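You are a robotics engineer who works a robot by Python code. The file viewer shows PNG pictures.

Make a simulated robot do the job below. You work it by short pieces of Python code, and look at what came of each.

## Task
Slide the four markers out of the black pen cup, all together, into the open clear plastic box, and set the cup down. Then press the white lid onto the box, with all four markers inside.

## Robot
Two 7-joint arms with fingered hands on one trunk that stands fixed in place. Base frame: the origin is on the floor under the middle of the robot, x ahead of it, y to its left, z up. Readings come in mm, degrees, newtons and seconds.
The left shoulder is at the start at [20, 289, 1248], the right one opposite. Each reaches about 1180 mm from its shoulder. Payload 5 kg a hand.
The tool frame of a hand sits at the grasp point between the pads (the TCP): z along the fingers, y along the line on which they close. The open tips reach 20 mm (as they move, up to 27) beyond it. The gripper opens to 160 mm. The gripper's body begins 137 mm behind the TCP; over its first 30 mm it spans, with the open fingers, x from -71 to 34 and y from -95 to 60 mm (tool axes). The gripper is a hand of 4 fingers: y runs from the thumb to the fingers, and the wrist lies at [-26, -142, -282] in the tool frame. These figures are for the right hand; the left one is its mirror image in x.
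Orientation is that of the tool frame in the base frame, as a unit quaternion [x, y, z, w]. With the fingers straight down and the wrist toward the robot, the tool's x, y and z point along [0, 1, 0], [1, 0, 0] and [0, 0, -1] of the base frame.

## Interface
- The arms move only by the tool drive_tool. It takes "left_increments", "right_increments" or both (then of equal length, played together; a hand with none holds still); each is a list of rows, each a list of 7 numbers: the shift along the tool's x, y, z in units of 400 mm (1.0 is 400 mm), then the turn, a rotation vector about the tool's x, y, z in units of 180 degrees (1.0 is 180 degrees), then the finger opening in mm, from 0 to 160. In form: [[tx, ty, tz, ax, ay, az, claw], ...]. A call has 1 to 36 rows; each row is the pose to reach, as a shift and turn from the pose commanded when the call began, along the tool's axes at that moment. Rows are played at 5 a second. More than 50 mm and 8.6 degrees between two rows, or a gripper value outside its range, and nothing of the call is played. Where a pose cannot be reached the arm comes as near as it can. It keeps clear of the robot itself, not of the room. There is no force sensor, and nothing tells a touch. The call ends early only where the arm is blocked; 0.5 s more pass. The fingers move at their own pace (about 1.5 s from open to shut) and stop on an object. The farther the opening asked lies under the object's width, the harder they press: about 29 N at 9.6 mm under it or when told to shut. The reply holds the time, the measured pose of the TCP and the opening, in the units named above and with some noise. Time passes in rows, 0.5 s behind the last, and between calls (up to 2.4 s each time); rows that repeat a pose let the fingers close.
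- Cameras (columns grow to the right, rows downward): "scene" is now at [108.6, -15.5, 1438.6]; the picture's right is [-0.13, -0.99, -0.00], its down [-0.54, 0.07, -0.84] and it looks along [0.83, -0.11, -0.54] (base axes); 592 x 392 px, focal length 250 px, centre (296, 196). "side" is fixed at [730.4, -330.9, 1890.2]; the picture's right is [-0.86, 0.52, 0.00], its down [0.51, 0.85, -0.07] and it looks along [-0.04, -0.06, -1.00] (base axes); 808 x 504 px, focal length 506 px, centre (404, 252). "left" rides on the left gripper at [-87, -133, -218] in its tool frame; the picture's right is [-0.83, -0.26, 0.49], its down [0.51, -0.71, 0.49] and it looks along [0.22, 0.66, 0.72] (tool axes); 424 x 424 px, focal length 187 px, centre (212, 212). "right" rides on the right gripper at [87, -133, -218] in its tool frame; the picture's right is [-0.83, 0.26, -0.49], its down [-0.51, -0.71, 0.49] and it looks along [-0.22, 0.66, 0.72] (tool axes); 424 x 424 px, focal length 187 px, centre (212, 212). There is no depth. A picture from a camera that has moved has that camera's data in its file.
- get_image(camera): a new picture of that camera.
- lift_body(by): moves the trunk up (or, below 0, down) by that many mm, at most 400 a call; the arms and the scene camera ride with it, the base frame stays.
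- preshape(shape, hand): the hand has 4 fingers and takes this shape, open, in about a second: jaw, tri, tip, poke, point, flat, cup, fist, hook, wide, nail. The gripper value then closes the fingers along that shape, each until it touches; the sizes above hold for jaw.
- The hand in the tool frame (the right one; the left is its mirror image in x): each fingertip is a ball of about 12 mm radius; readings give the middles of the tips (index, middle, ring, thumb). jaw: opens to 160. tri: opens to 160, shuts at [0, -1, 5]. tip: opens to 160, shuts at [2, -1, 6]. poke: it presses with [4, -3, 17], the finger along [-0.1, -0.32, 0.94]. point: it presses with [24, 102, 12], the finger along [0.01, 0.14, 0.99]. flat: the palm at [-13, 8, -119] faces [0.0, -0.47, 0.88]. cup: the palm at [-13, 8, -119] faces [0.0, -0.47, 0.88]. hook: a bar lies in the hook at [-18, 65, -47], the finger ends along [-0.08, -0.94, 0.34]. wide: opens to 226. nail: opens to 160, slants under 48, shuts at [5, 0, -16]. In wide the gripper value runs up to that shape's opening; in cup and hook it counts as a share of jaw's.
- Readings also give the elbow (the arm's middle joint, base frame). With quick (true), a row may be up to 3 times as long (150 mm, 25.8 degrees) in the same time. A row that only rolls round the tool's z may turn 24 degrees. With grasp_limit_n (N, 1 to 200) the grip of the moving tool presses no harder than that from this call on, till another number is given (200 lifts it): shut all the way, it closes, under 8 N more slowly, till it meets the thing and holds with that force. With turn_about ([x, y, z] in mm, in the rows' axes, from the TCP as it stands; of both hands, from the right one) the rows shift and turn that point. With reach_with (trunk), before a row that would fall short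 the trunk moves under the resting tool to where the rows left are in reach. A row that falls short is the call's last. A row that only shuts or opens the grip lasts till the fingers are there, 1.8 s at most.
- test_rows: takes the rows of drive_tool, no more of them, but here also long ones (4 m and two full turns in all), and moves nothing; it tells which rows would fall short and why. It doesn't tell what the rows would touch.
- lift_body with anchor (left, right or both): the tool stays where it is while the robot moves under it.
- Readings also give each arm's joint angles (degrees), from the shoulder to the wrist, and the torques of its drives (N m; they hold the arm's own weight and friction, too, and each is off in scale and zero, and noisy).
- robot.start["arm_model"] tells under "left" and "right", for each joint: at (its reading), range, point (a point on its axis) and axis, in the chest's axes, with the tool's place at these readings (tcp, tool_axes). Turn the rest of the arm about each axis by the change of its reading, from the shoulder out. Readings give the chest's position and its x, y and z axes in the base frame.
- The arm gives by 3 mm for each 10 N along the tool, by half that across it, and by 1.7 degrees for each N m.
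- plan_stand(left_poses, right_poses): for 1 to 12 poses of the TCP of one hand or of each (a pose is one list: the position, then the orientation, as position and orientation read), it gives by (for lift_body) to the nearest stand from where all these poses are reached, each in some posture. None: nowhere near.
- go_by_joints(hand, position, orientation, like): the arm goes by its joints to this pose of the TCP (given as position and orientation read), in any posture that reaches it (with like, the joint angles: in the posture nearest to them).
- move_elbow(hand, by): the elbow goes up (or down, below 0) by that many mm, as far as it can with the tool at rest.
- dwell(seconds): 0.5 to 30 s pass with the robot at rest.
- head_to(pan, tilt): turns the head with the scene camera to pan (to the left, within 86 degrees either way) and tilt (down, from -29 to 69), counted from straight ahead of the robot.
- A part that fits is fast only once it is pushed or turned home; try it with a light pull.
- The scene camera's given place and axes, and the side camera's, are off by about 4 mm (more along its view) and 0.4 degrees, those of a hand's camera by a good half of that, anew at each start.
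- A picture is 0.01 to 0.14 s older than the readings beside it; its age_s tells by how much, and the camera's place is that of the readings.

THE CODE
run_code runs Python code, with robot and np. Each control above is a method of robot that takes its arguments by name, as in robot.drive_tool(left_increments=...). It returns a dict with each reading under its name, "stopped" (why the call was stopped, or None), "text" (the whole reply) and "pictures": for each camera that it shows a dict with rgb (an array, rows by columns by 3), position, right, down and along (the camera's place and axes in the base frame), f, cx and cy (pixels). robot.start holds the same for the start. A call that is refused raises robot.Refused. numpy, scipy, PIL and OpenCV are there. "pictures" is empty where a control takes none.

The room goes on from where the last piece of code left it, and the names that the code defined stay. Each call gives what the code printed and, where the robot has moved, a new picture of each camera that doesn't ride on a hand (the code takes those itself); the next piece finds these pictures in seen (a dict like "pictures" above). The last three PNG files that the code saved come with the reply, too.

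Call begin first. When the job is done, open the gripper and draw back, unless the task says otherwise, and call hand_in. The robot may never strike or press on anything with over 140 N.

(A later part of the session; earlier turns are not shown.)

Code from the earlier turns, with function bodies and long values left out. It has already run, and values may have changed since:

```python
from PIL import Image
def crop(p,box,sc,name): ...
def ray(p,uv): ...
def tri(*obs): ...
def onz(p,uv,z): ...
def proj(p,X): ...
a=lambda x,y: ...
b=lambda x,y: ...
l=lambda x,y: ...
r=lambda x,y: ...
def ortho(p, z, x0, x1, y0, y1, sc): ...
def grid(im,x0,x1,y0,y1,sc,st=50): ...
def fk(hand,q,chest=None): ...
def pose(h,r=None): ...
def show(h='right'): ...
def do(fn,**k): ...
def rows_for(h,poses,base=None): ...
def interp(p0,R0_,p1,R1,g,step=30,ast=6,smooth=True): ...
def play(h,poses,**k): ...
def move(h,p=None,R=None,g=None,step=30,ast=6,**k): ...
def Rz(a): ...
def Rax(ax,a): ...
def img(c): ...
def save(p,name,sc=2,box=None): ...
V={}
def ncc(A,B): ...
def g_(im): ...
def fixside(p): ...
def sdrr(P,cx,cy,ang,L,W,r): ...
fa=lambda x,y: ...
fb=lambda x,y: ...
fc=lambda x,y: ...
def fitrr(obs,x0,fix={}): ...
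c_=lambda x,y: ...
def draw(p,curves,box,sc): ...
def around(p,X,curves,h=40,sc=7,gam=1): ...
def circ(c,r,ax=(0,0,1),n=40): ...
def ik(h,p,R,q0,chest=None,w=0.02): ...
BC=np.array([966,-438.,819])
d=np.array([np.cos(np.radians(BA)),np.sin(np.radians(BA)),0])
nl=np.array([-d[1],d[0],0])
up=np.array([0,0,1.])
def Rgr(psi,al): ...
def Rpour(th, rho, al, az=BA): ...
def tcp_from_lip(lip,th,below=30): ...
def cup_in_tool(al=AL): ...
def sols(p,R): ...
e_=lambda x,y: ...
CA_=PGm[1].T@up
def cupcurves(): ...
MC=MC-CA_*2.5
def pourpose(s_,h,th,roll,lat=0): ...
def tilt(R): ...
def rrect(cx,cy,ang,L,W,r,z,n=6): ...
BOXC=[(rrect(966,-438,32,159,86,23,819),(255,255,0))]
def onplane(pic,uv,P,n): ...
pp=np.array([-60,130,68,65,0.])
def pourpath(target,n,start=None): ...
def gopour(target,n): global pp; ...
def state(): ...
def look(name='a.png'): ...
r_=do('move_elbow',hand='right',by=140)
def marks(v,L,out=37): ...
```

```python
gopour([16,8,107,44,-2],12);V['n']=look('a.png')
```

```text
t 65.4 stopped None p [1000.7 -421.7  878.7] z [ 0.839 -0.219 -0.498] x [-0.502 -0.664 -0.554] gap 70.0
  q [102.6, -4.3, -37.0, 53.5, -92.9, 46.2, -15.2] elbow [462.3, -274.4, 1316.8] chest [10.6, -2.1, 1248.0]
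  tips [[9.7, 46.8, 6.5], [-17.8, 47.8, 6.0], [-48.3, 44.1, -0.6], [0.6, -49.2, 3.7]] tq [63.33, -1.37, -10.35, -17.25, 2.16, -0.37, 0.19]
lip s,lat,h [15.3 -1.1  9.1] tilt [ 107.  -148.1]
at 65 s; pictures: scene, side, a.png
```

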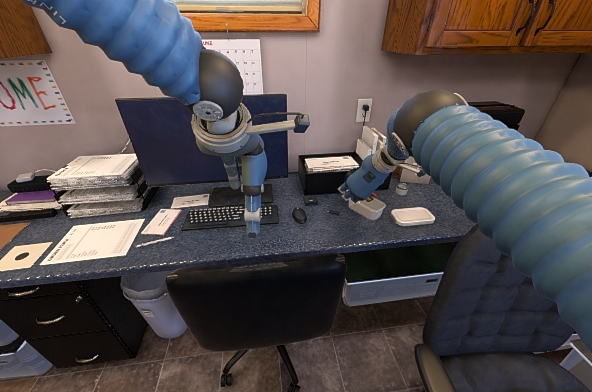

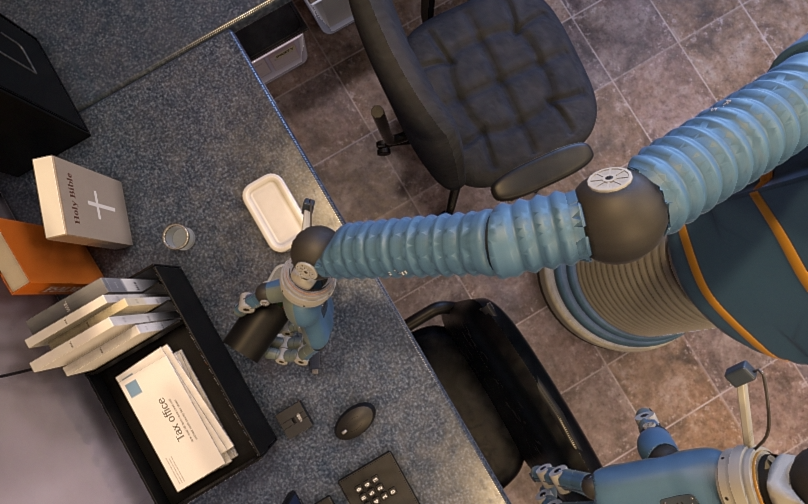

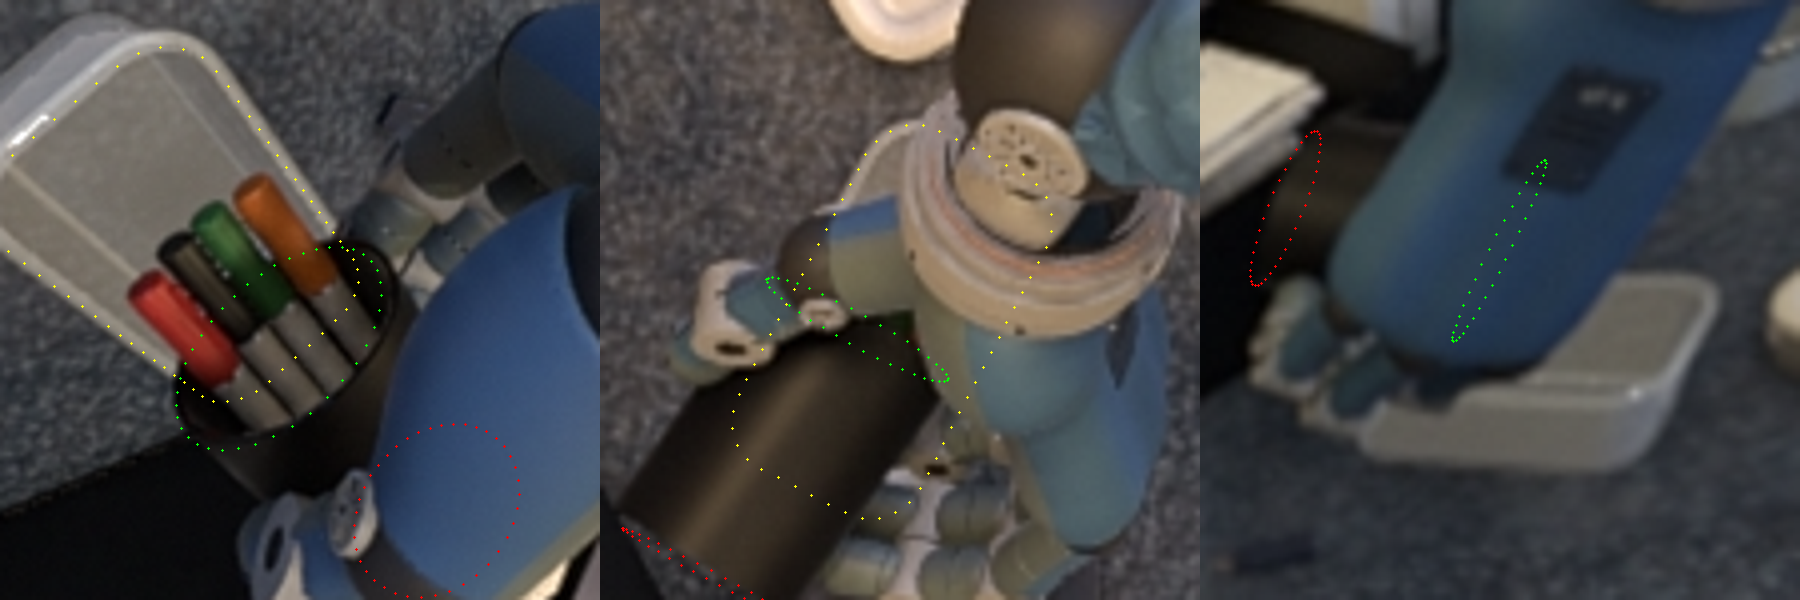

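```python
gopour([10,5,125,42,-3],14);V['o']=look('a.png');save(V['o'],'b.png',4,(80,110,300,330))
```

```text
t 68.5 stopped None p [ 982.8 -434.8  882.8] z [ 0.942 -0.127 -0.309] x [-0.327 -0.538 -0.777] gap 69.9
  q [106.4, 4.2, -24.4, 66.5, -70.3, 48.8, -49.5] elbow [457.6, -335.0, 1343.3] chest [10.4, -2.8, 1248.3]
  tips [[9.7, 46.8, 6.5], [-17.8, 47.8, 6.0], [-48.3, 44.1, -0.6], [0.2, -48.8, 4.3]] tq [58.89, -3.14, -5.1, -18.38, 2.62, 2.54, 0.21]
lip s,lat,h [ 9.9 -2.7  8.8] tilt [ 124.9 -148.3]
at 69 s; pictures: scene, side, a.png, b.png
```

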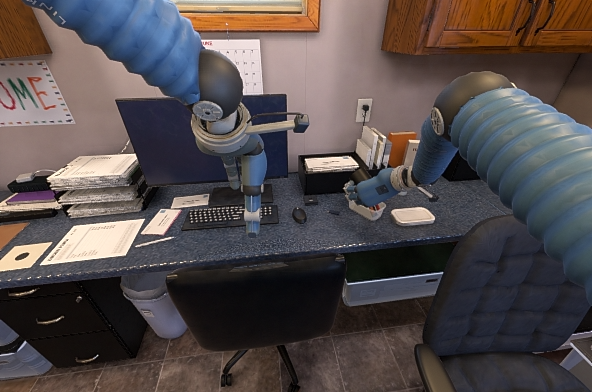

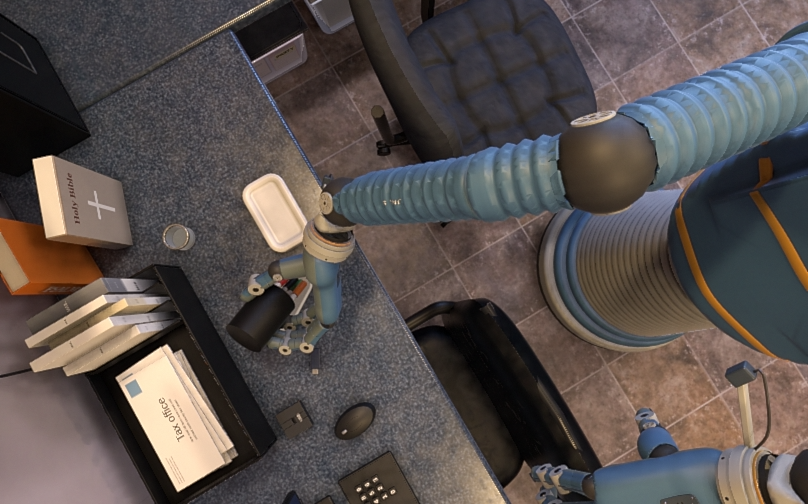

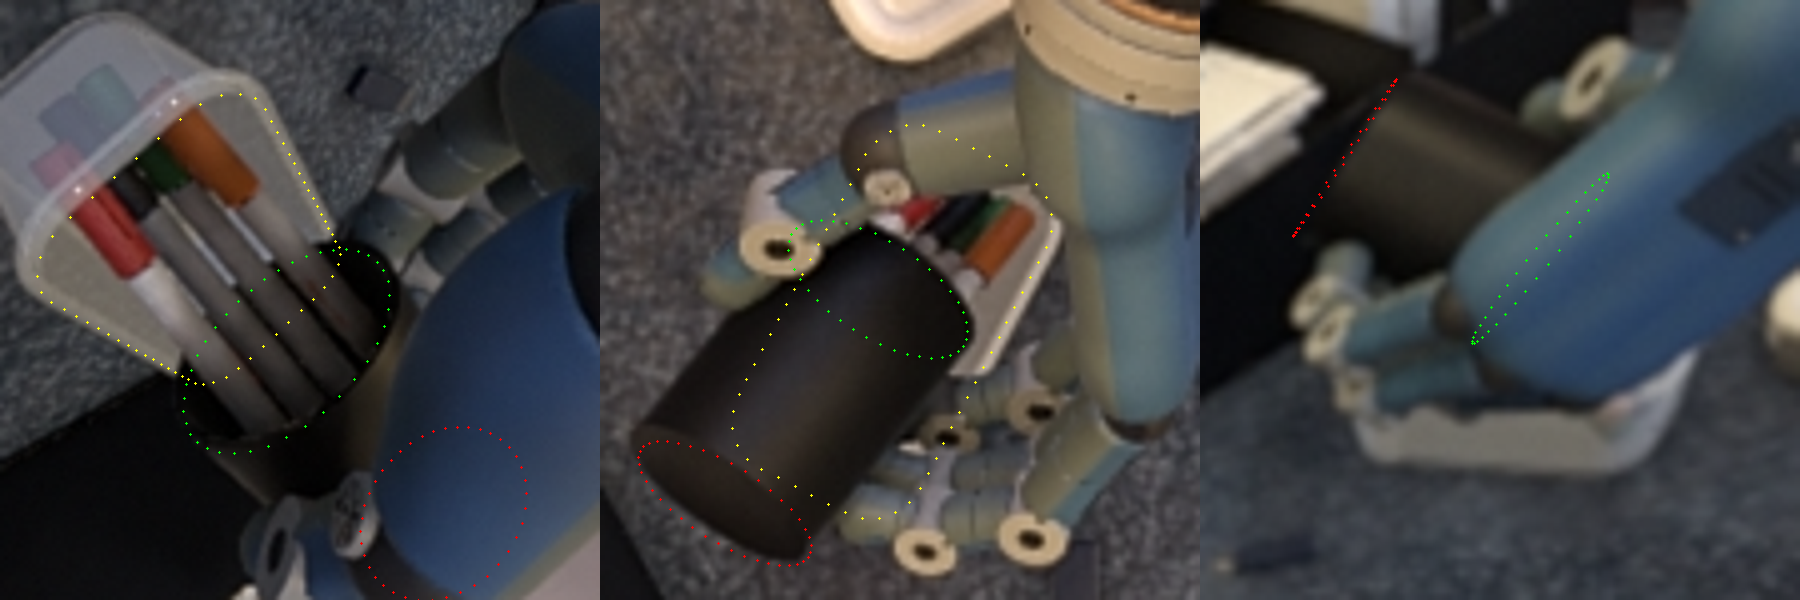

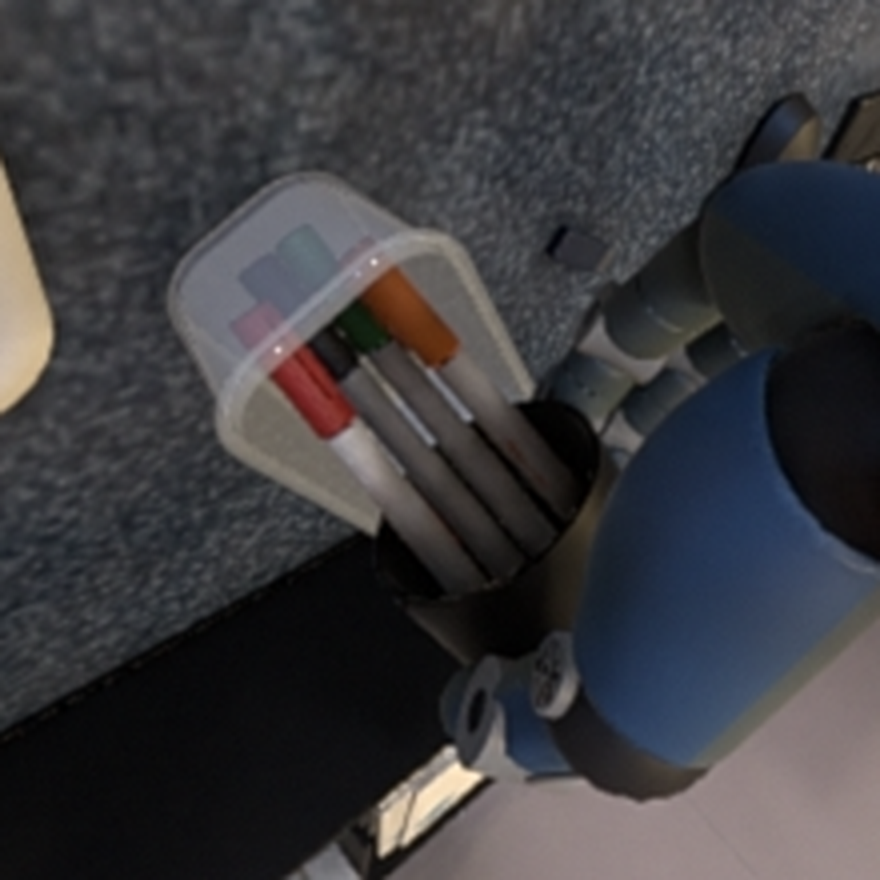

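```python
gopour([40,3,127,42,-2],10);V['p']=look('a.png');save(V['p'],'b.png',4,(80,110,300,330))
```

```text
t 71.0 stopped None p [1005.8 -416.5  880.1] z [ 0.951 -0.124 -0.284] x [-0.306 -0.522 -0.796] gap 69.9
  q [104.0, 4.0, -23.2, 62.3, -68.7, 47.6, -49.0] elbow [462.5, -337.4, 1326.3] chest [10.5, -2.7, 1248.3]
  tips [[9.7, 46.8, 6.5], [-17.8, 47.8, 6.0], [-47.8, 45.2, 1.2], [0.2, -48.8, 4.3]] tq [60.72, -1.83, -5.55, -19.5, 2.81, 2.55, 0.28]
lip s,lat,h [41.   0.7  5.9] tilt [ 127.  -148.5]
at 71 s; pictures: scene, side, a.png, b.png
```

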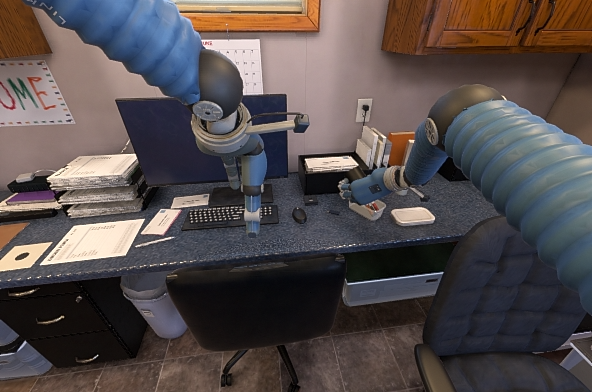

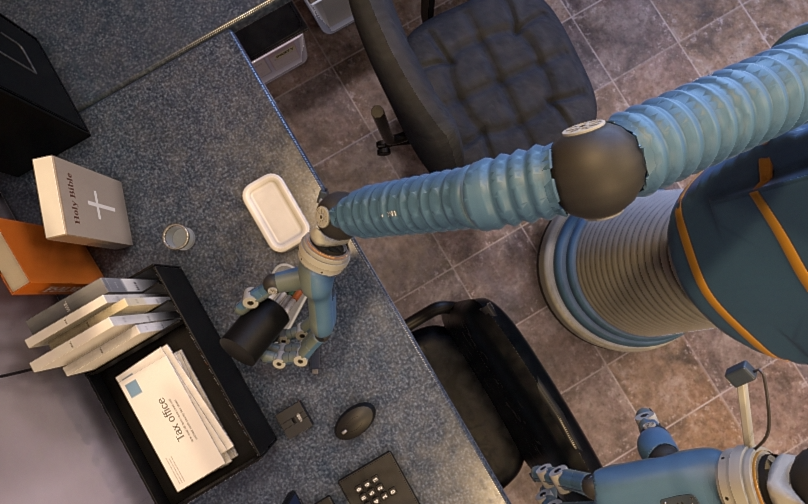

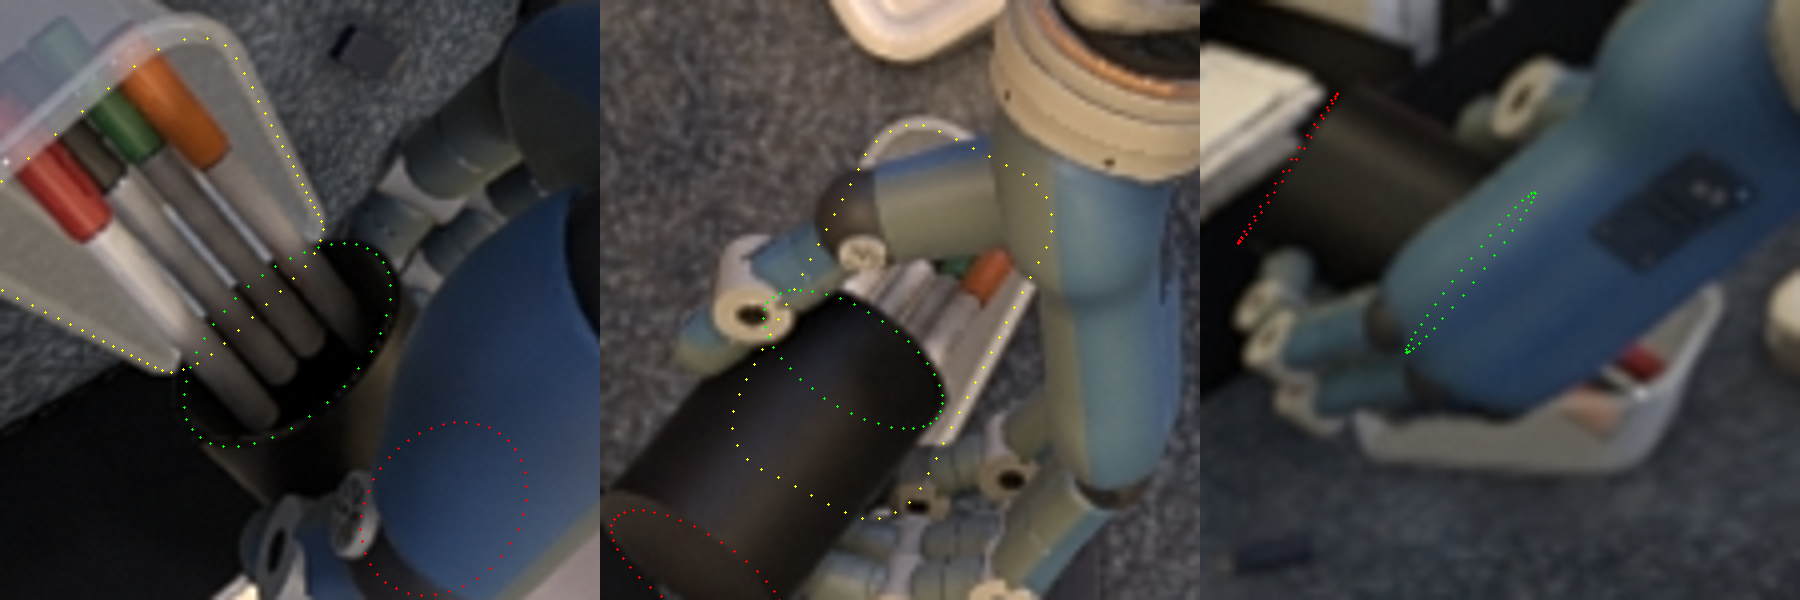

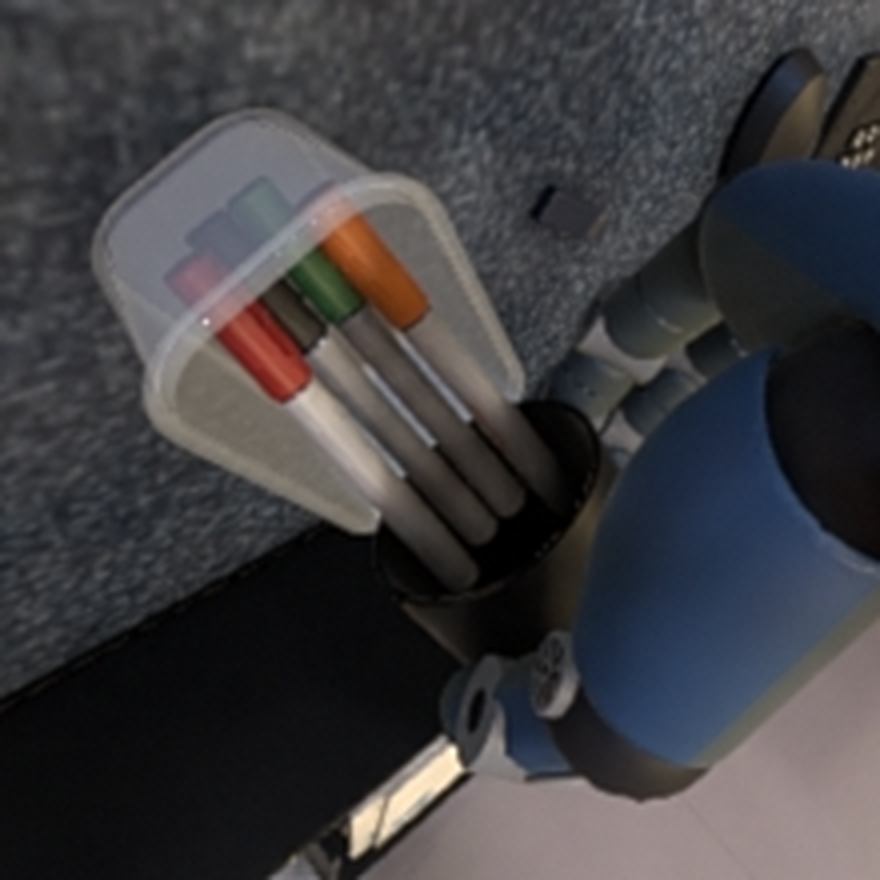

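```python
def bx(X):X=X-BC;return np.round([X@d,X@nl,X[2]],1)
f4=lambda x,y:(80+x/4,110+y/4)
for v,L in [(V['o'],[('g',(298,238)),('k',(258,266)),('r',(250,316)),('o',(358,250)),('foot',(228,220)),('rim',(325,305))]),(V['p'],[('g',(250,190)),('k',(207,226)),('r',(185,268)),('o',(312,200)),('foot',(165,165)),('rim',(265,268))])]:
    for n,uv in L: print(n,[bx(onz(v,f4(*uv),z)) for z in ((761,) if n=='foot' else (819,) if n=='rim' else (772,782,792))])
p,R=pose('right');m=p+R@MC;c=R@CA_
for n,uv,lat in [('g',(512,503),7),('k',(483,532),-9),('r',(462,574),-24)]:
    o,dd=ray(V['p'],f4(*uv));print(n,[bx(o+dd*(z-o[2])/dd[2]) for z in (840,845,850,855)])
```

```text
g [array([-64. ,  12.8, -47. ]), array([-73.9,  12.3, -37. ]), array([-83.8,  11.7, -27. ])]
k [array([-66.1,  -2.5, -47. ]), array([-75.9,  -2.2, -37. ]), array([-85.6,  -1.9, -27. ])]
r [array([-52.1, -15.9, -47. ]), array([-62.6, -14.9, -37. ]), array([-73.1, -13.9, -27. ])]
o [array([-41.8,  26. , -47. ]), array([-52.9,  24.7, -37. ]), array([-64. ,  23.4, -27. ])]
foot [array([-77.3,   0.6, -58. ])]
rim [array([-86.5,   4.1,   0. ])]
g [array([-60.1,  12.9, -47. ]), array([-69.2,  12.4, -37. ]), array([-78.3,  12. , -27. ])]
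k [array([-60.3,  -2.6, -47. ]), array([-69.4,  -2.1, -37. ]), array([-78.5,  -1.7, -27. ])]
r [array([-54.1, -15.3, -47. ]), array([-63.6, -14.2, -37. ]), array([-73.1, -13. , -27. ])]
o [array([-42.2,  25.1, -47. ]), array([-52.4,  23.9, -37. ]), array([-62.6,  22.8, -27. ])]
foot [array([-74.3,   0.7, -58. ])]
rim [array([-83.9,   1.8,   0. ])]
g [array([96.7,  6.9, 21. ]), array([81.5,  6.8, 26. ]), array([66.3,  6.7, 31. ]), array([51.1,  6.6, 36. ])]
k [array([ 97.9, -10.8,  21. ]), array([ 82.6, -10.1,  26. ]), array([67.3, -9.3, 31. ]), array([52.1, -8.6, 36. ])]
r [array([121.1, -32. ,  21. ]), array([104.7, -30.2,  26. ]), array([ 88.3, -28.4,  31. ]), array([ 71.9, -26.6,  36. ])]
at 71 s; pictures: none, as the robot has not moved
```

```python
Sn=fixside(img('side'));Ln=img('left')
print('o junction',bx(tri((V['p'],f4(408,313)),(Sn,(295,299.4)))[0]),tri((V['p'],f4(408,313)),(Sn,(295,299.4)))[1])
print('g junction',bx(tri((V['p'],f4(343,310)),(Sn,(289,294.4)))[0]))
print('o tip',bx(tri((V['p'],f4(312,200)),(Sn,(300,291)))[0]))
Image.fromarray(np.hstack([draw(Sn,[],(260,255,330,325),12),around(Ln,BC-d*40+[0,0,-20],[],21,20,.7)])).save('a.png')
print(proj(Ln,BC-d*40+[0,0,-20]))
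save(seen['scene'],'b.png',14,(340,180,400,230))
```

```text
o junction [-23.5  23.9  -6.8] [1.0, 1.0]
g junction [-26.2   7.6 -20.7]
o tip [-41.7  22.1 -46. ]
[358.472 124.597]
at 71 s; pictures: a.png, b.png
```

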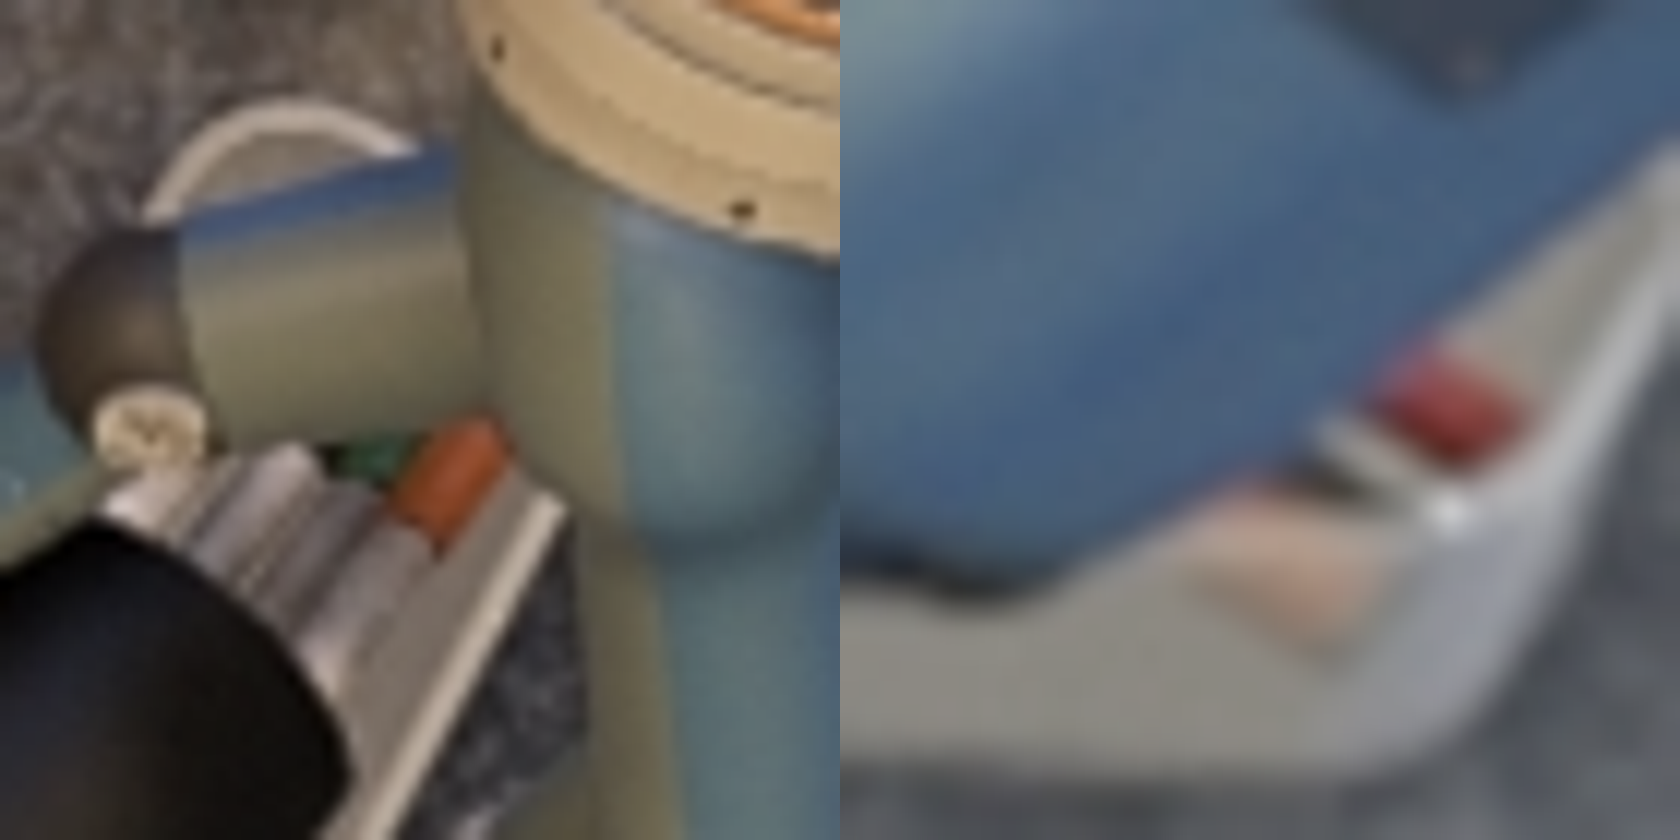

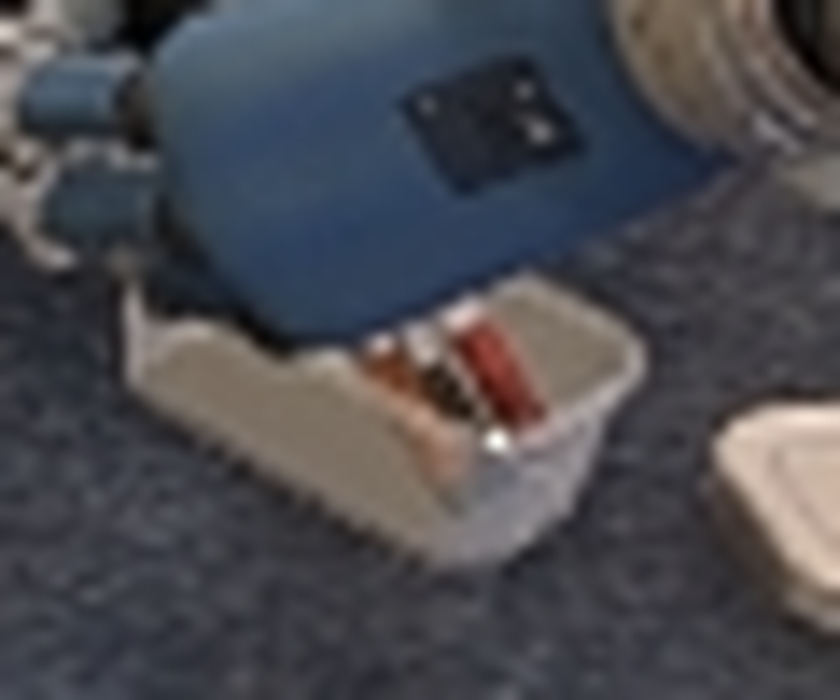

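```python
gopour([70,3,131,42,-3],10);V['q']=look('a.png');save(V['q'],'b.png',4,(80,110,300,330))
```

```text
t 73.4 stopped None p [1028.5 -404.   880.5] z [ 0.966 -0.114 -0.233] x [-0.259 -0.497 -0.829] gap 69.9
  q [101.3, 4.8, -21.4, 57.8, -65.9, 47.6, -50.6] elbow [464.0, -338.3, 1303.4] chest [10.6, -2.7, 1248.3]
  tips [[9.7, 46.8, 6.5], [-17.8, 47.8, 6.0], [-47.8, 45.2, 1.2], [0.2, -48.8, 4.3]] tq [60.75, -2.06, -4.1, -19.71, 2.79, 2.61, 0.25]
lip s,lat,h [70.5 -0.8  6.2] tilt [ 130.7 -148.3]
at 73 s; pictures: scene, side, a.png, b.png
```

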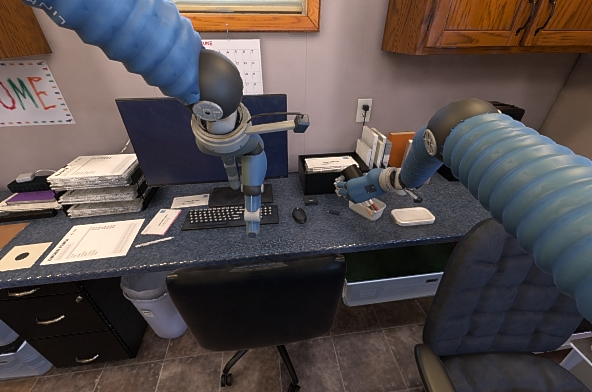

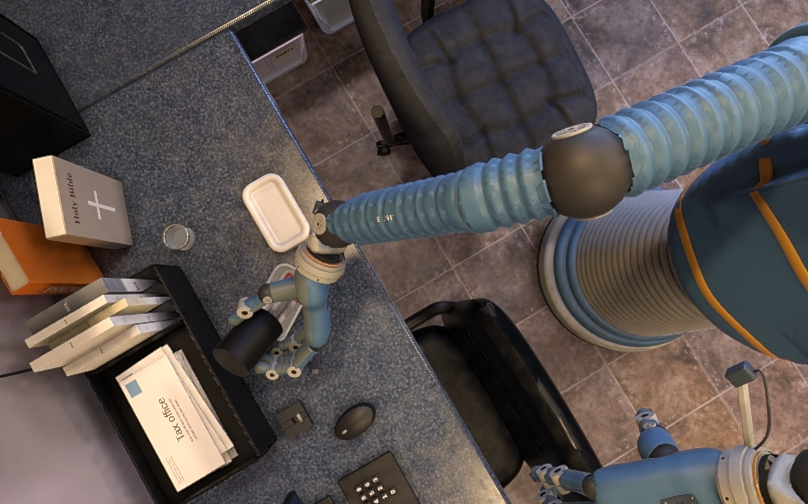

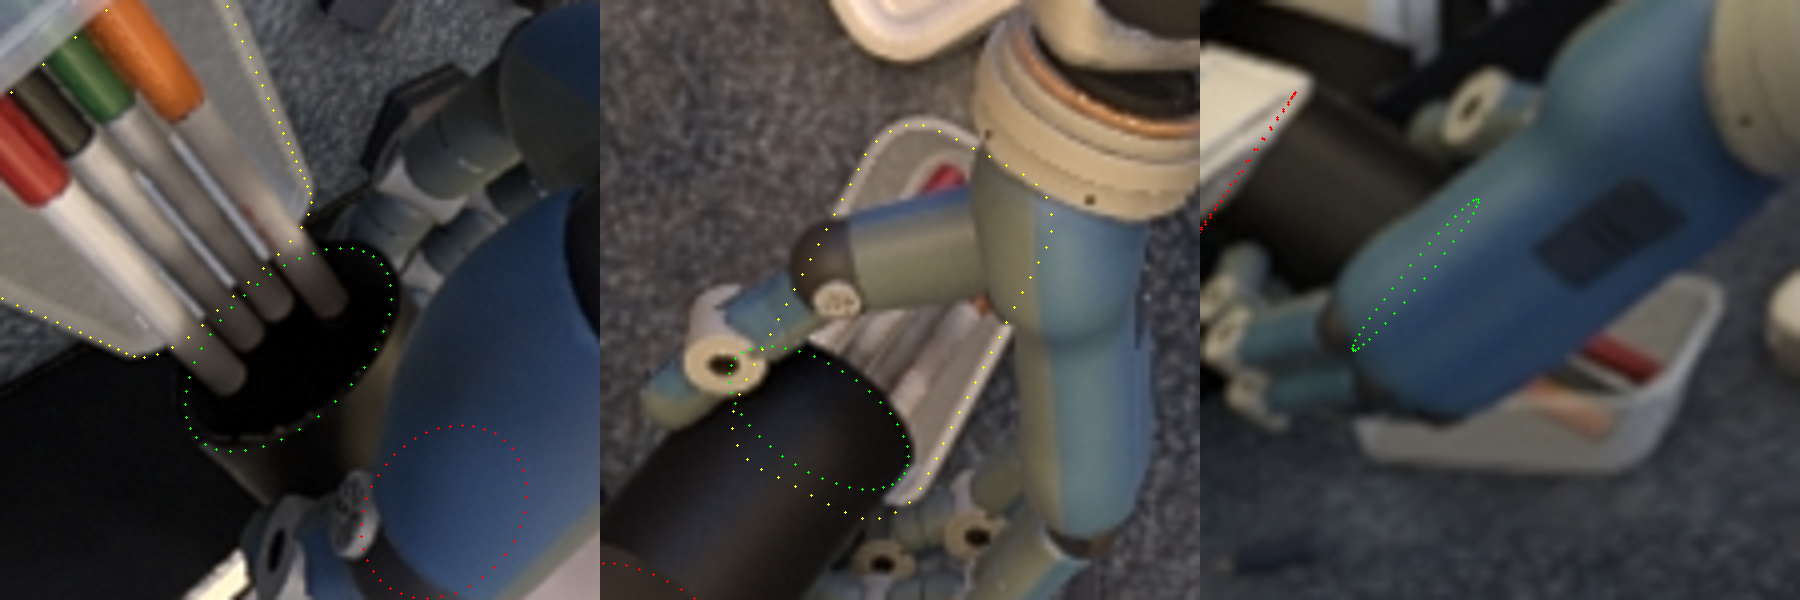

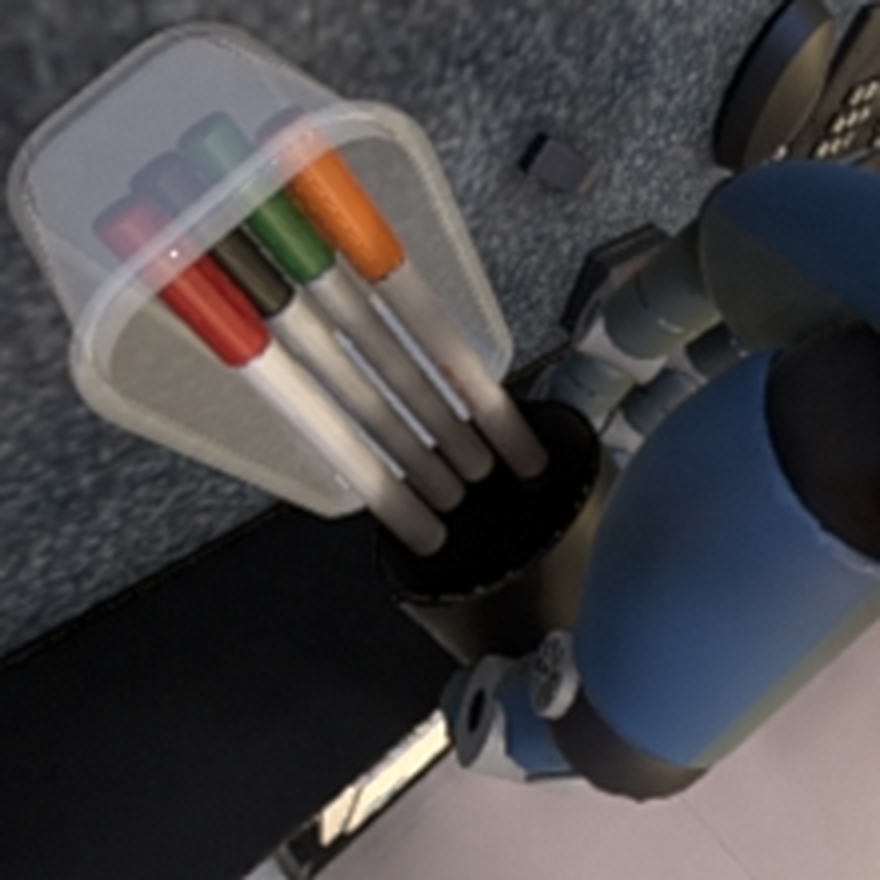

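```python
v=V['q']
for n,uv in [('g',(208,128)),('k',(156,170)),('r',(116,212)),('o',(280,122)),('foot',(100,85)),('rim',(205,222)),('rimfar',(425,462))]:
    print(n,[bx(onz(v,f4(*uv),z)) for z in ((761,) if n=='foot' else (819,) if 'rim' in n else (772,782,792))])
for n,uv in [('g',(478,467)),('k',(448,497)),('r',(428,540)),('o',(532,464))]:
    print(n,[bx(onz(v,f4(*uv),z)) for z in (835,840,845,850)])
Sn=fixside(img('side'));Ln=img('left')
Image.fromarray(np.hstack([draw(Sn,[],(255,260,325,330),12),around(Ln,BC-d*40+[0,0,-20],[],21,20,.7)])).save('a.png')
```

```text
g [array([-59.3,  13.5, -47. ]), array([-68.2,  12.9, -37. ]), array([-77.1,  12.3, -27. ])]
k [array([-59.5,  -2.1, -47. ]), array([-68.4,  -1.7, -37. ]), array([-77.3,  -1.3, -27. ])]
r [array([-57.6, -15.7, -47. ]), array([-66.6, -14.4, -37. ]), array([-75.7, -13.1, -27. ])]
o [array([-46.9,  28.6, -47. ]), array([-56.6,  27. , -37. ]), array([-66.3,  25.4, -27. ])]
foot [array([-75.7,   2. , -58. ])]
rim [array([-86.2,  -0.7,   0. ])]
rimfar [array([77.6, -7.6,  0. ])]
g [array([78.4,  5.9, 16. ]), array([63.2,  5.8, 21. ]), array([47.9,  5.7, 26. ]), array([32.7,  5.6, 31. ])]
k [array([ 80. , -10.2,  16. ]), array([64.7, -9.4, 21. ]), array([49.3, -8.6, 26. ]), array([34. , -7.8, 31. ])]
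r [array([103.2, -29.1,  16. ]), array([ 86.6, -27.2,  21. ]), array([ 69.9, -25.4,  26. ]), array([ 53.3, -23.5,  31. ])]
o [array([128.5,  24.7,  16. ]), array([110.5,  23.6,  21. ]), array([92.4, 22.4, 26. ]), array([74.4, 21.3, 31. ])]
at 73 s; pictures: a.png
```

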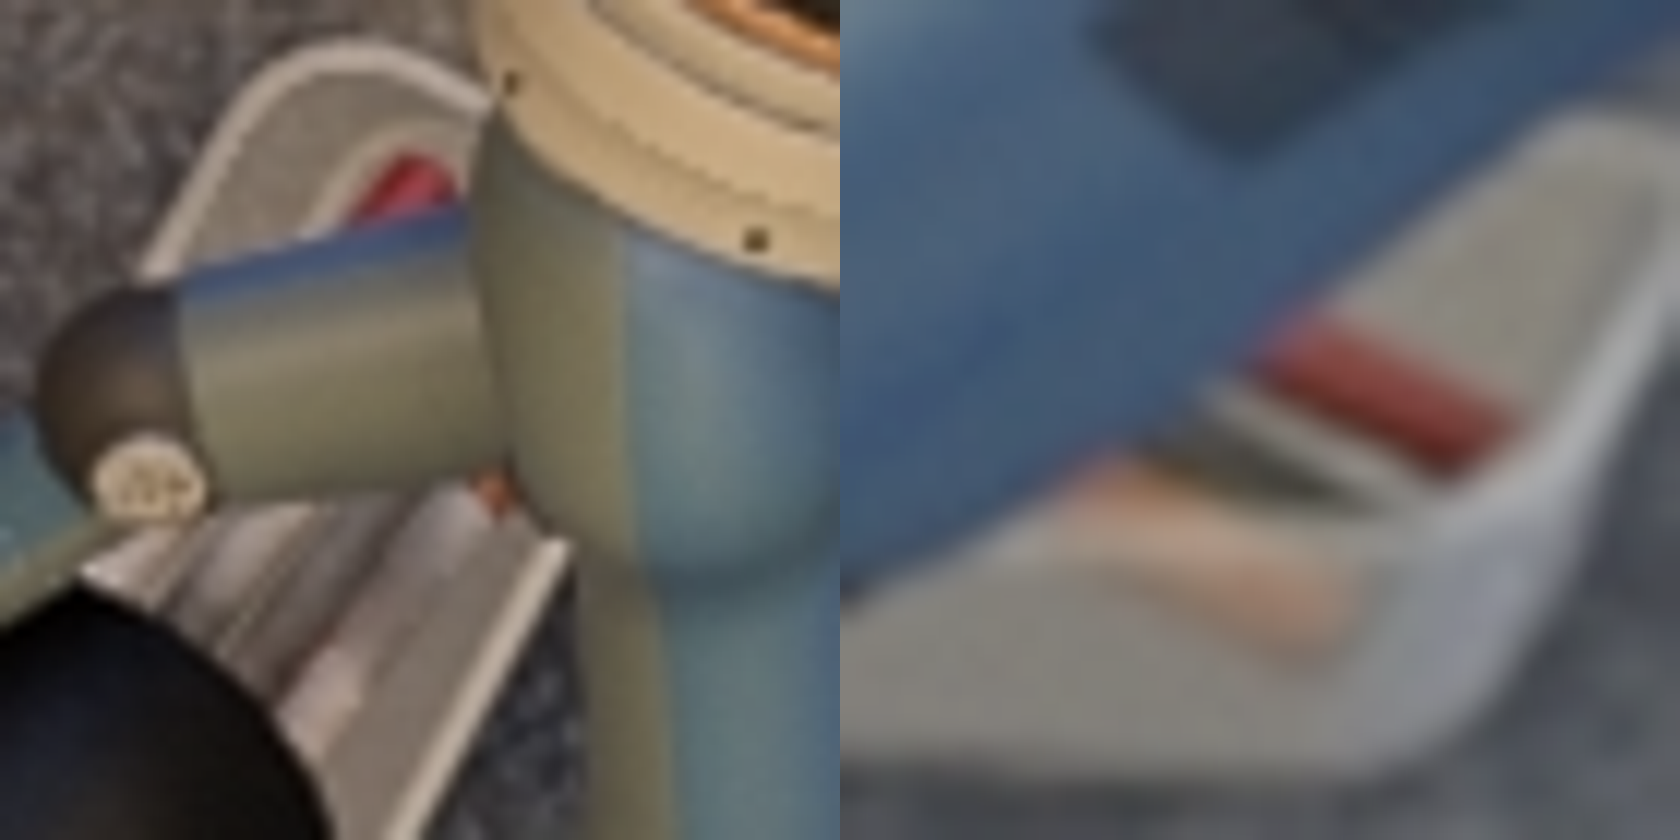

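```python
gopour([54,2,133,42,-3],8);V['r']=look('a.png');save(V['r'],'b.png',4,(80,110,300,330))
```

```text
t 75.5 stopped None p [1012.8 -415.5  880.1] z [ 0.974 -0.1   -0.205] x [-0.227 -0.479 -0.848] gap 70.0
  q [102.9, 7.1, -19.1, 61.8, -64.6, 50.0, -56.2] elbow [457.5, -355.8, 1310.6] chest [10.1, -2.9, 1243.9]
  tips [[9.7, 46.8, 6.5], [-20.1, 47.4, 6.4], [-47.8, 45.2, 1.2], [1.5, -49.2, 3.6]] tq [60.34, -1.88, -3.71, -18.64, 2.85, 3.32, 0.31]
lip s,lat,h [53.3 -2.2  5.8] tilt [ 133.  -147.9]
at 75 s; pictures: scene, side, a.png, b.png
```

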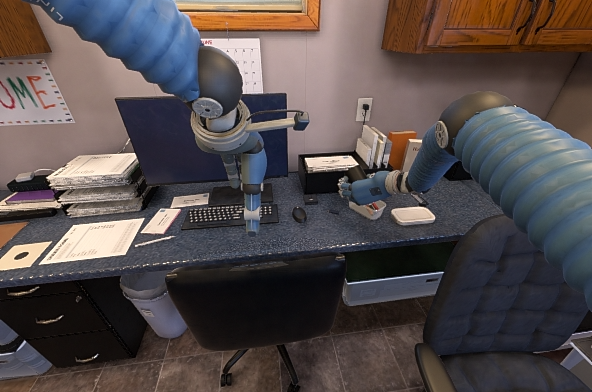

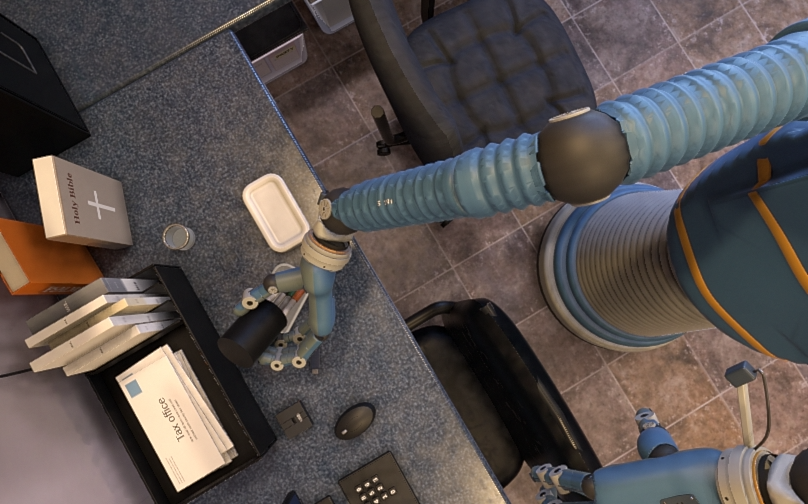

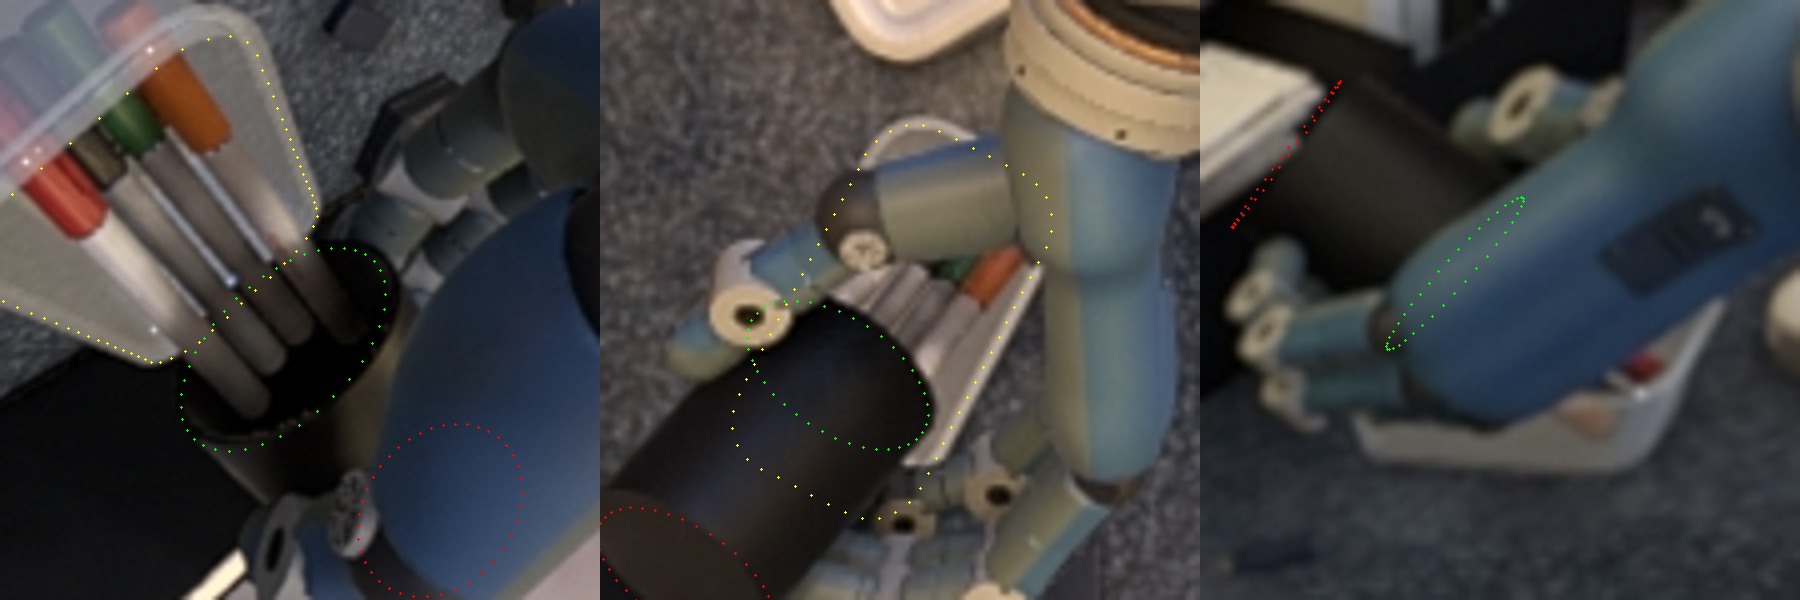

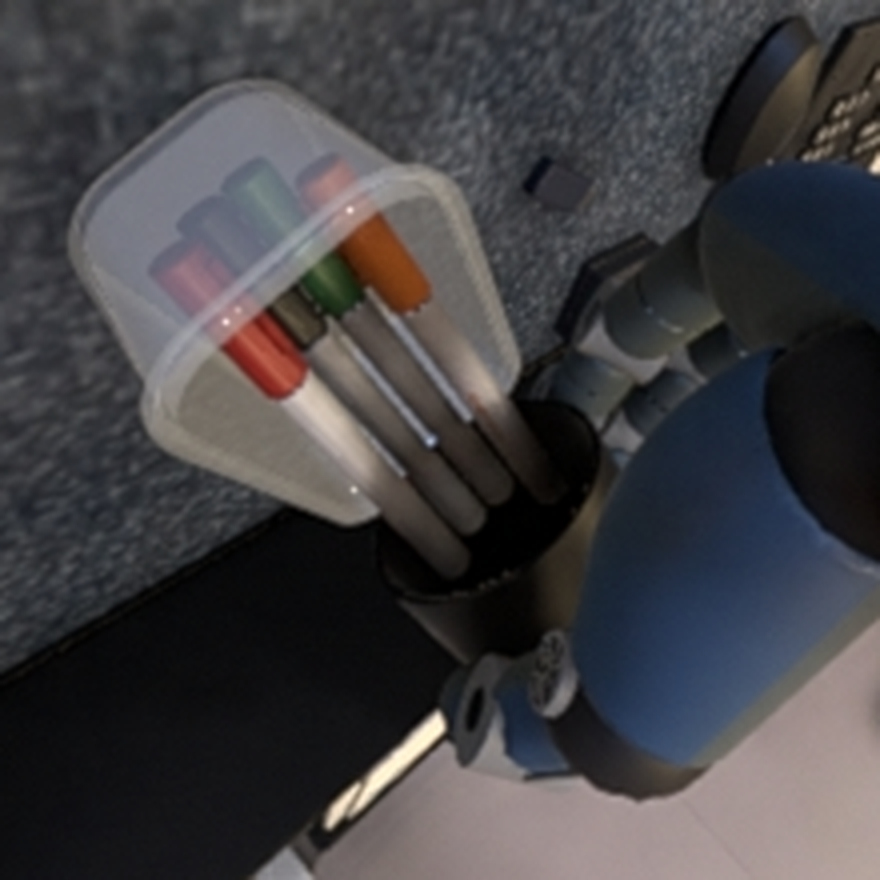

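```python
v=V['r']
for n,uv in [('g',(248,173)),('k',(203,213)),('r',(173,258)),('o',(322,171)),('foot',(152,143)),('rim',(260,285))]:
    print(n,[bx(onz(v,f4(*uv),z)) for z in ((761,) if n=='foot' else (819,) if 'rim' in n else (772,777,782,792))])
save(v,'a.png',12,(95,125,215,235))
```

```text
g [array([-60.3,  13.2, -47. ]), array([-65.8,  12.8, -42. ]), array([-71.2,  12.4, -37. ]), array([-82.1,  11.6, -27. ])]
k [array([-59.8,  -2.1, -47. ]), array([-65.2,  -1.9, -42. ]), array([-70.7,  -1.8, -37. ]), array([-81.7,  -1.5, -27. ])]
r [array([-54.6, -15.7, -47. ]), array([-60.2, -15.1, -42. ]), array([-65.9, -14.4, -37. ]), array([-77.2, -13.2, -27. ])]
o [array([-43.1,  29.5, -47. ]), array([-49.1,  28.6, -42. ]), array([-55.2,  27.6, -37. ]), array([-67.3,  25.7, -27. ])]
foot [array([-75.3,   0.7, -58. ])]
rim [array([-86.4,  -2.8,   0. ])]
at 75 s; pictures: a.png
```

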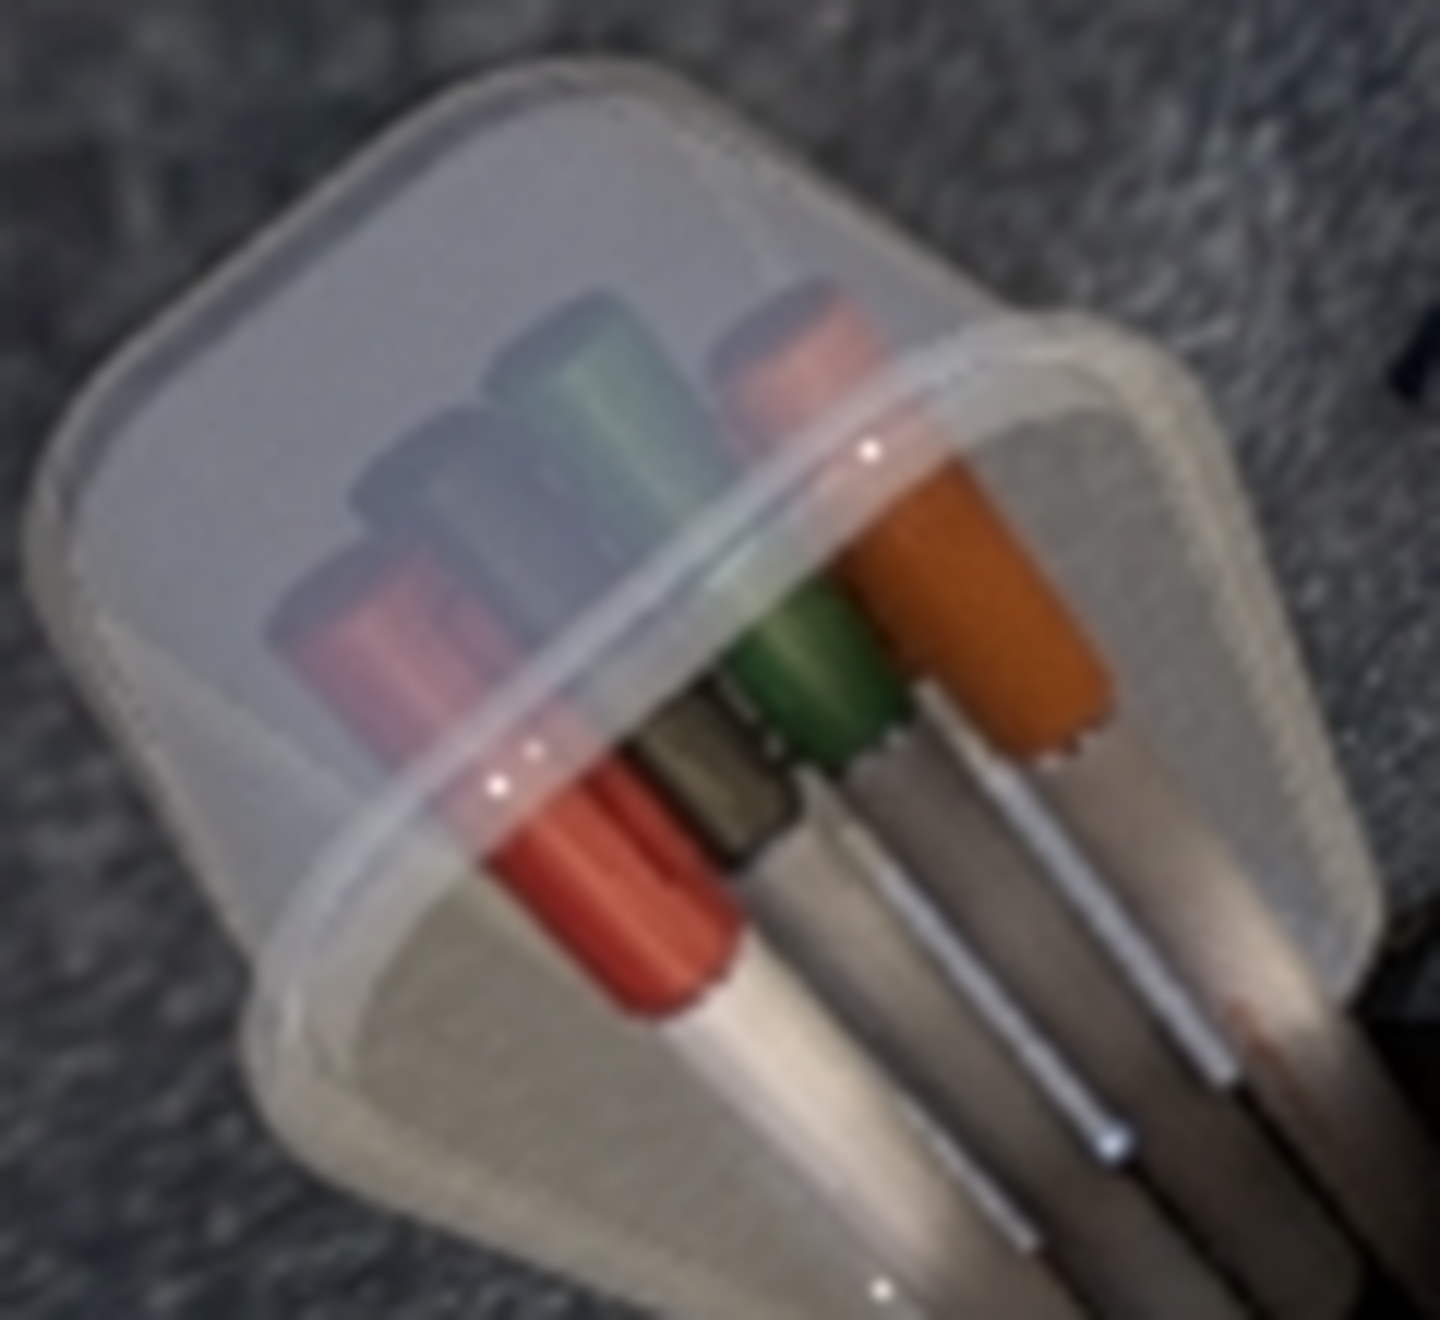

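```python
gopour([86,7,135,42,-3],12);V['s']=look('a.png');save(V['s'],'b.png',4,(60,90,300,330))
```

```text
t 78.3 stopped None p [1038.6 -399.3  885. ] z [ 0.979 -0.103 -0.178] x [-0.206 -0.466 -0.86 ] gap 69.8
  q [100.3, 6.6, -18.2, 56.0, -63.8, 48.4, -54.3] elbow [462.4, -349.9, 1292.3] chest [10.2, -2.9, 1243.9]
  tips [[9.7, 46.8, 6.5], [-19.1, 47.5, 6.4], [-47.8, 45.2, 1.2], [0.2, -49.0, 5.0]] tq [62.53, -1.26, -2.63, -19.9, 3.03, 3.33, 0.24]
lip s,lat,h [85.5 -2.2 10.8] tilt [ 134.8 -148.1]
at 78 s; pictures: scene, side, a.png, b.png
```

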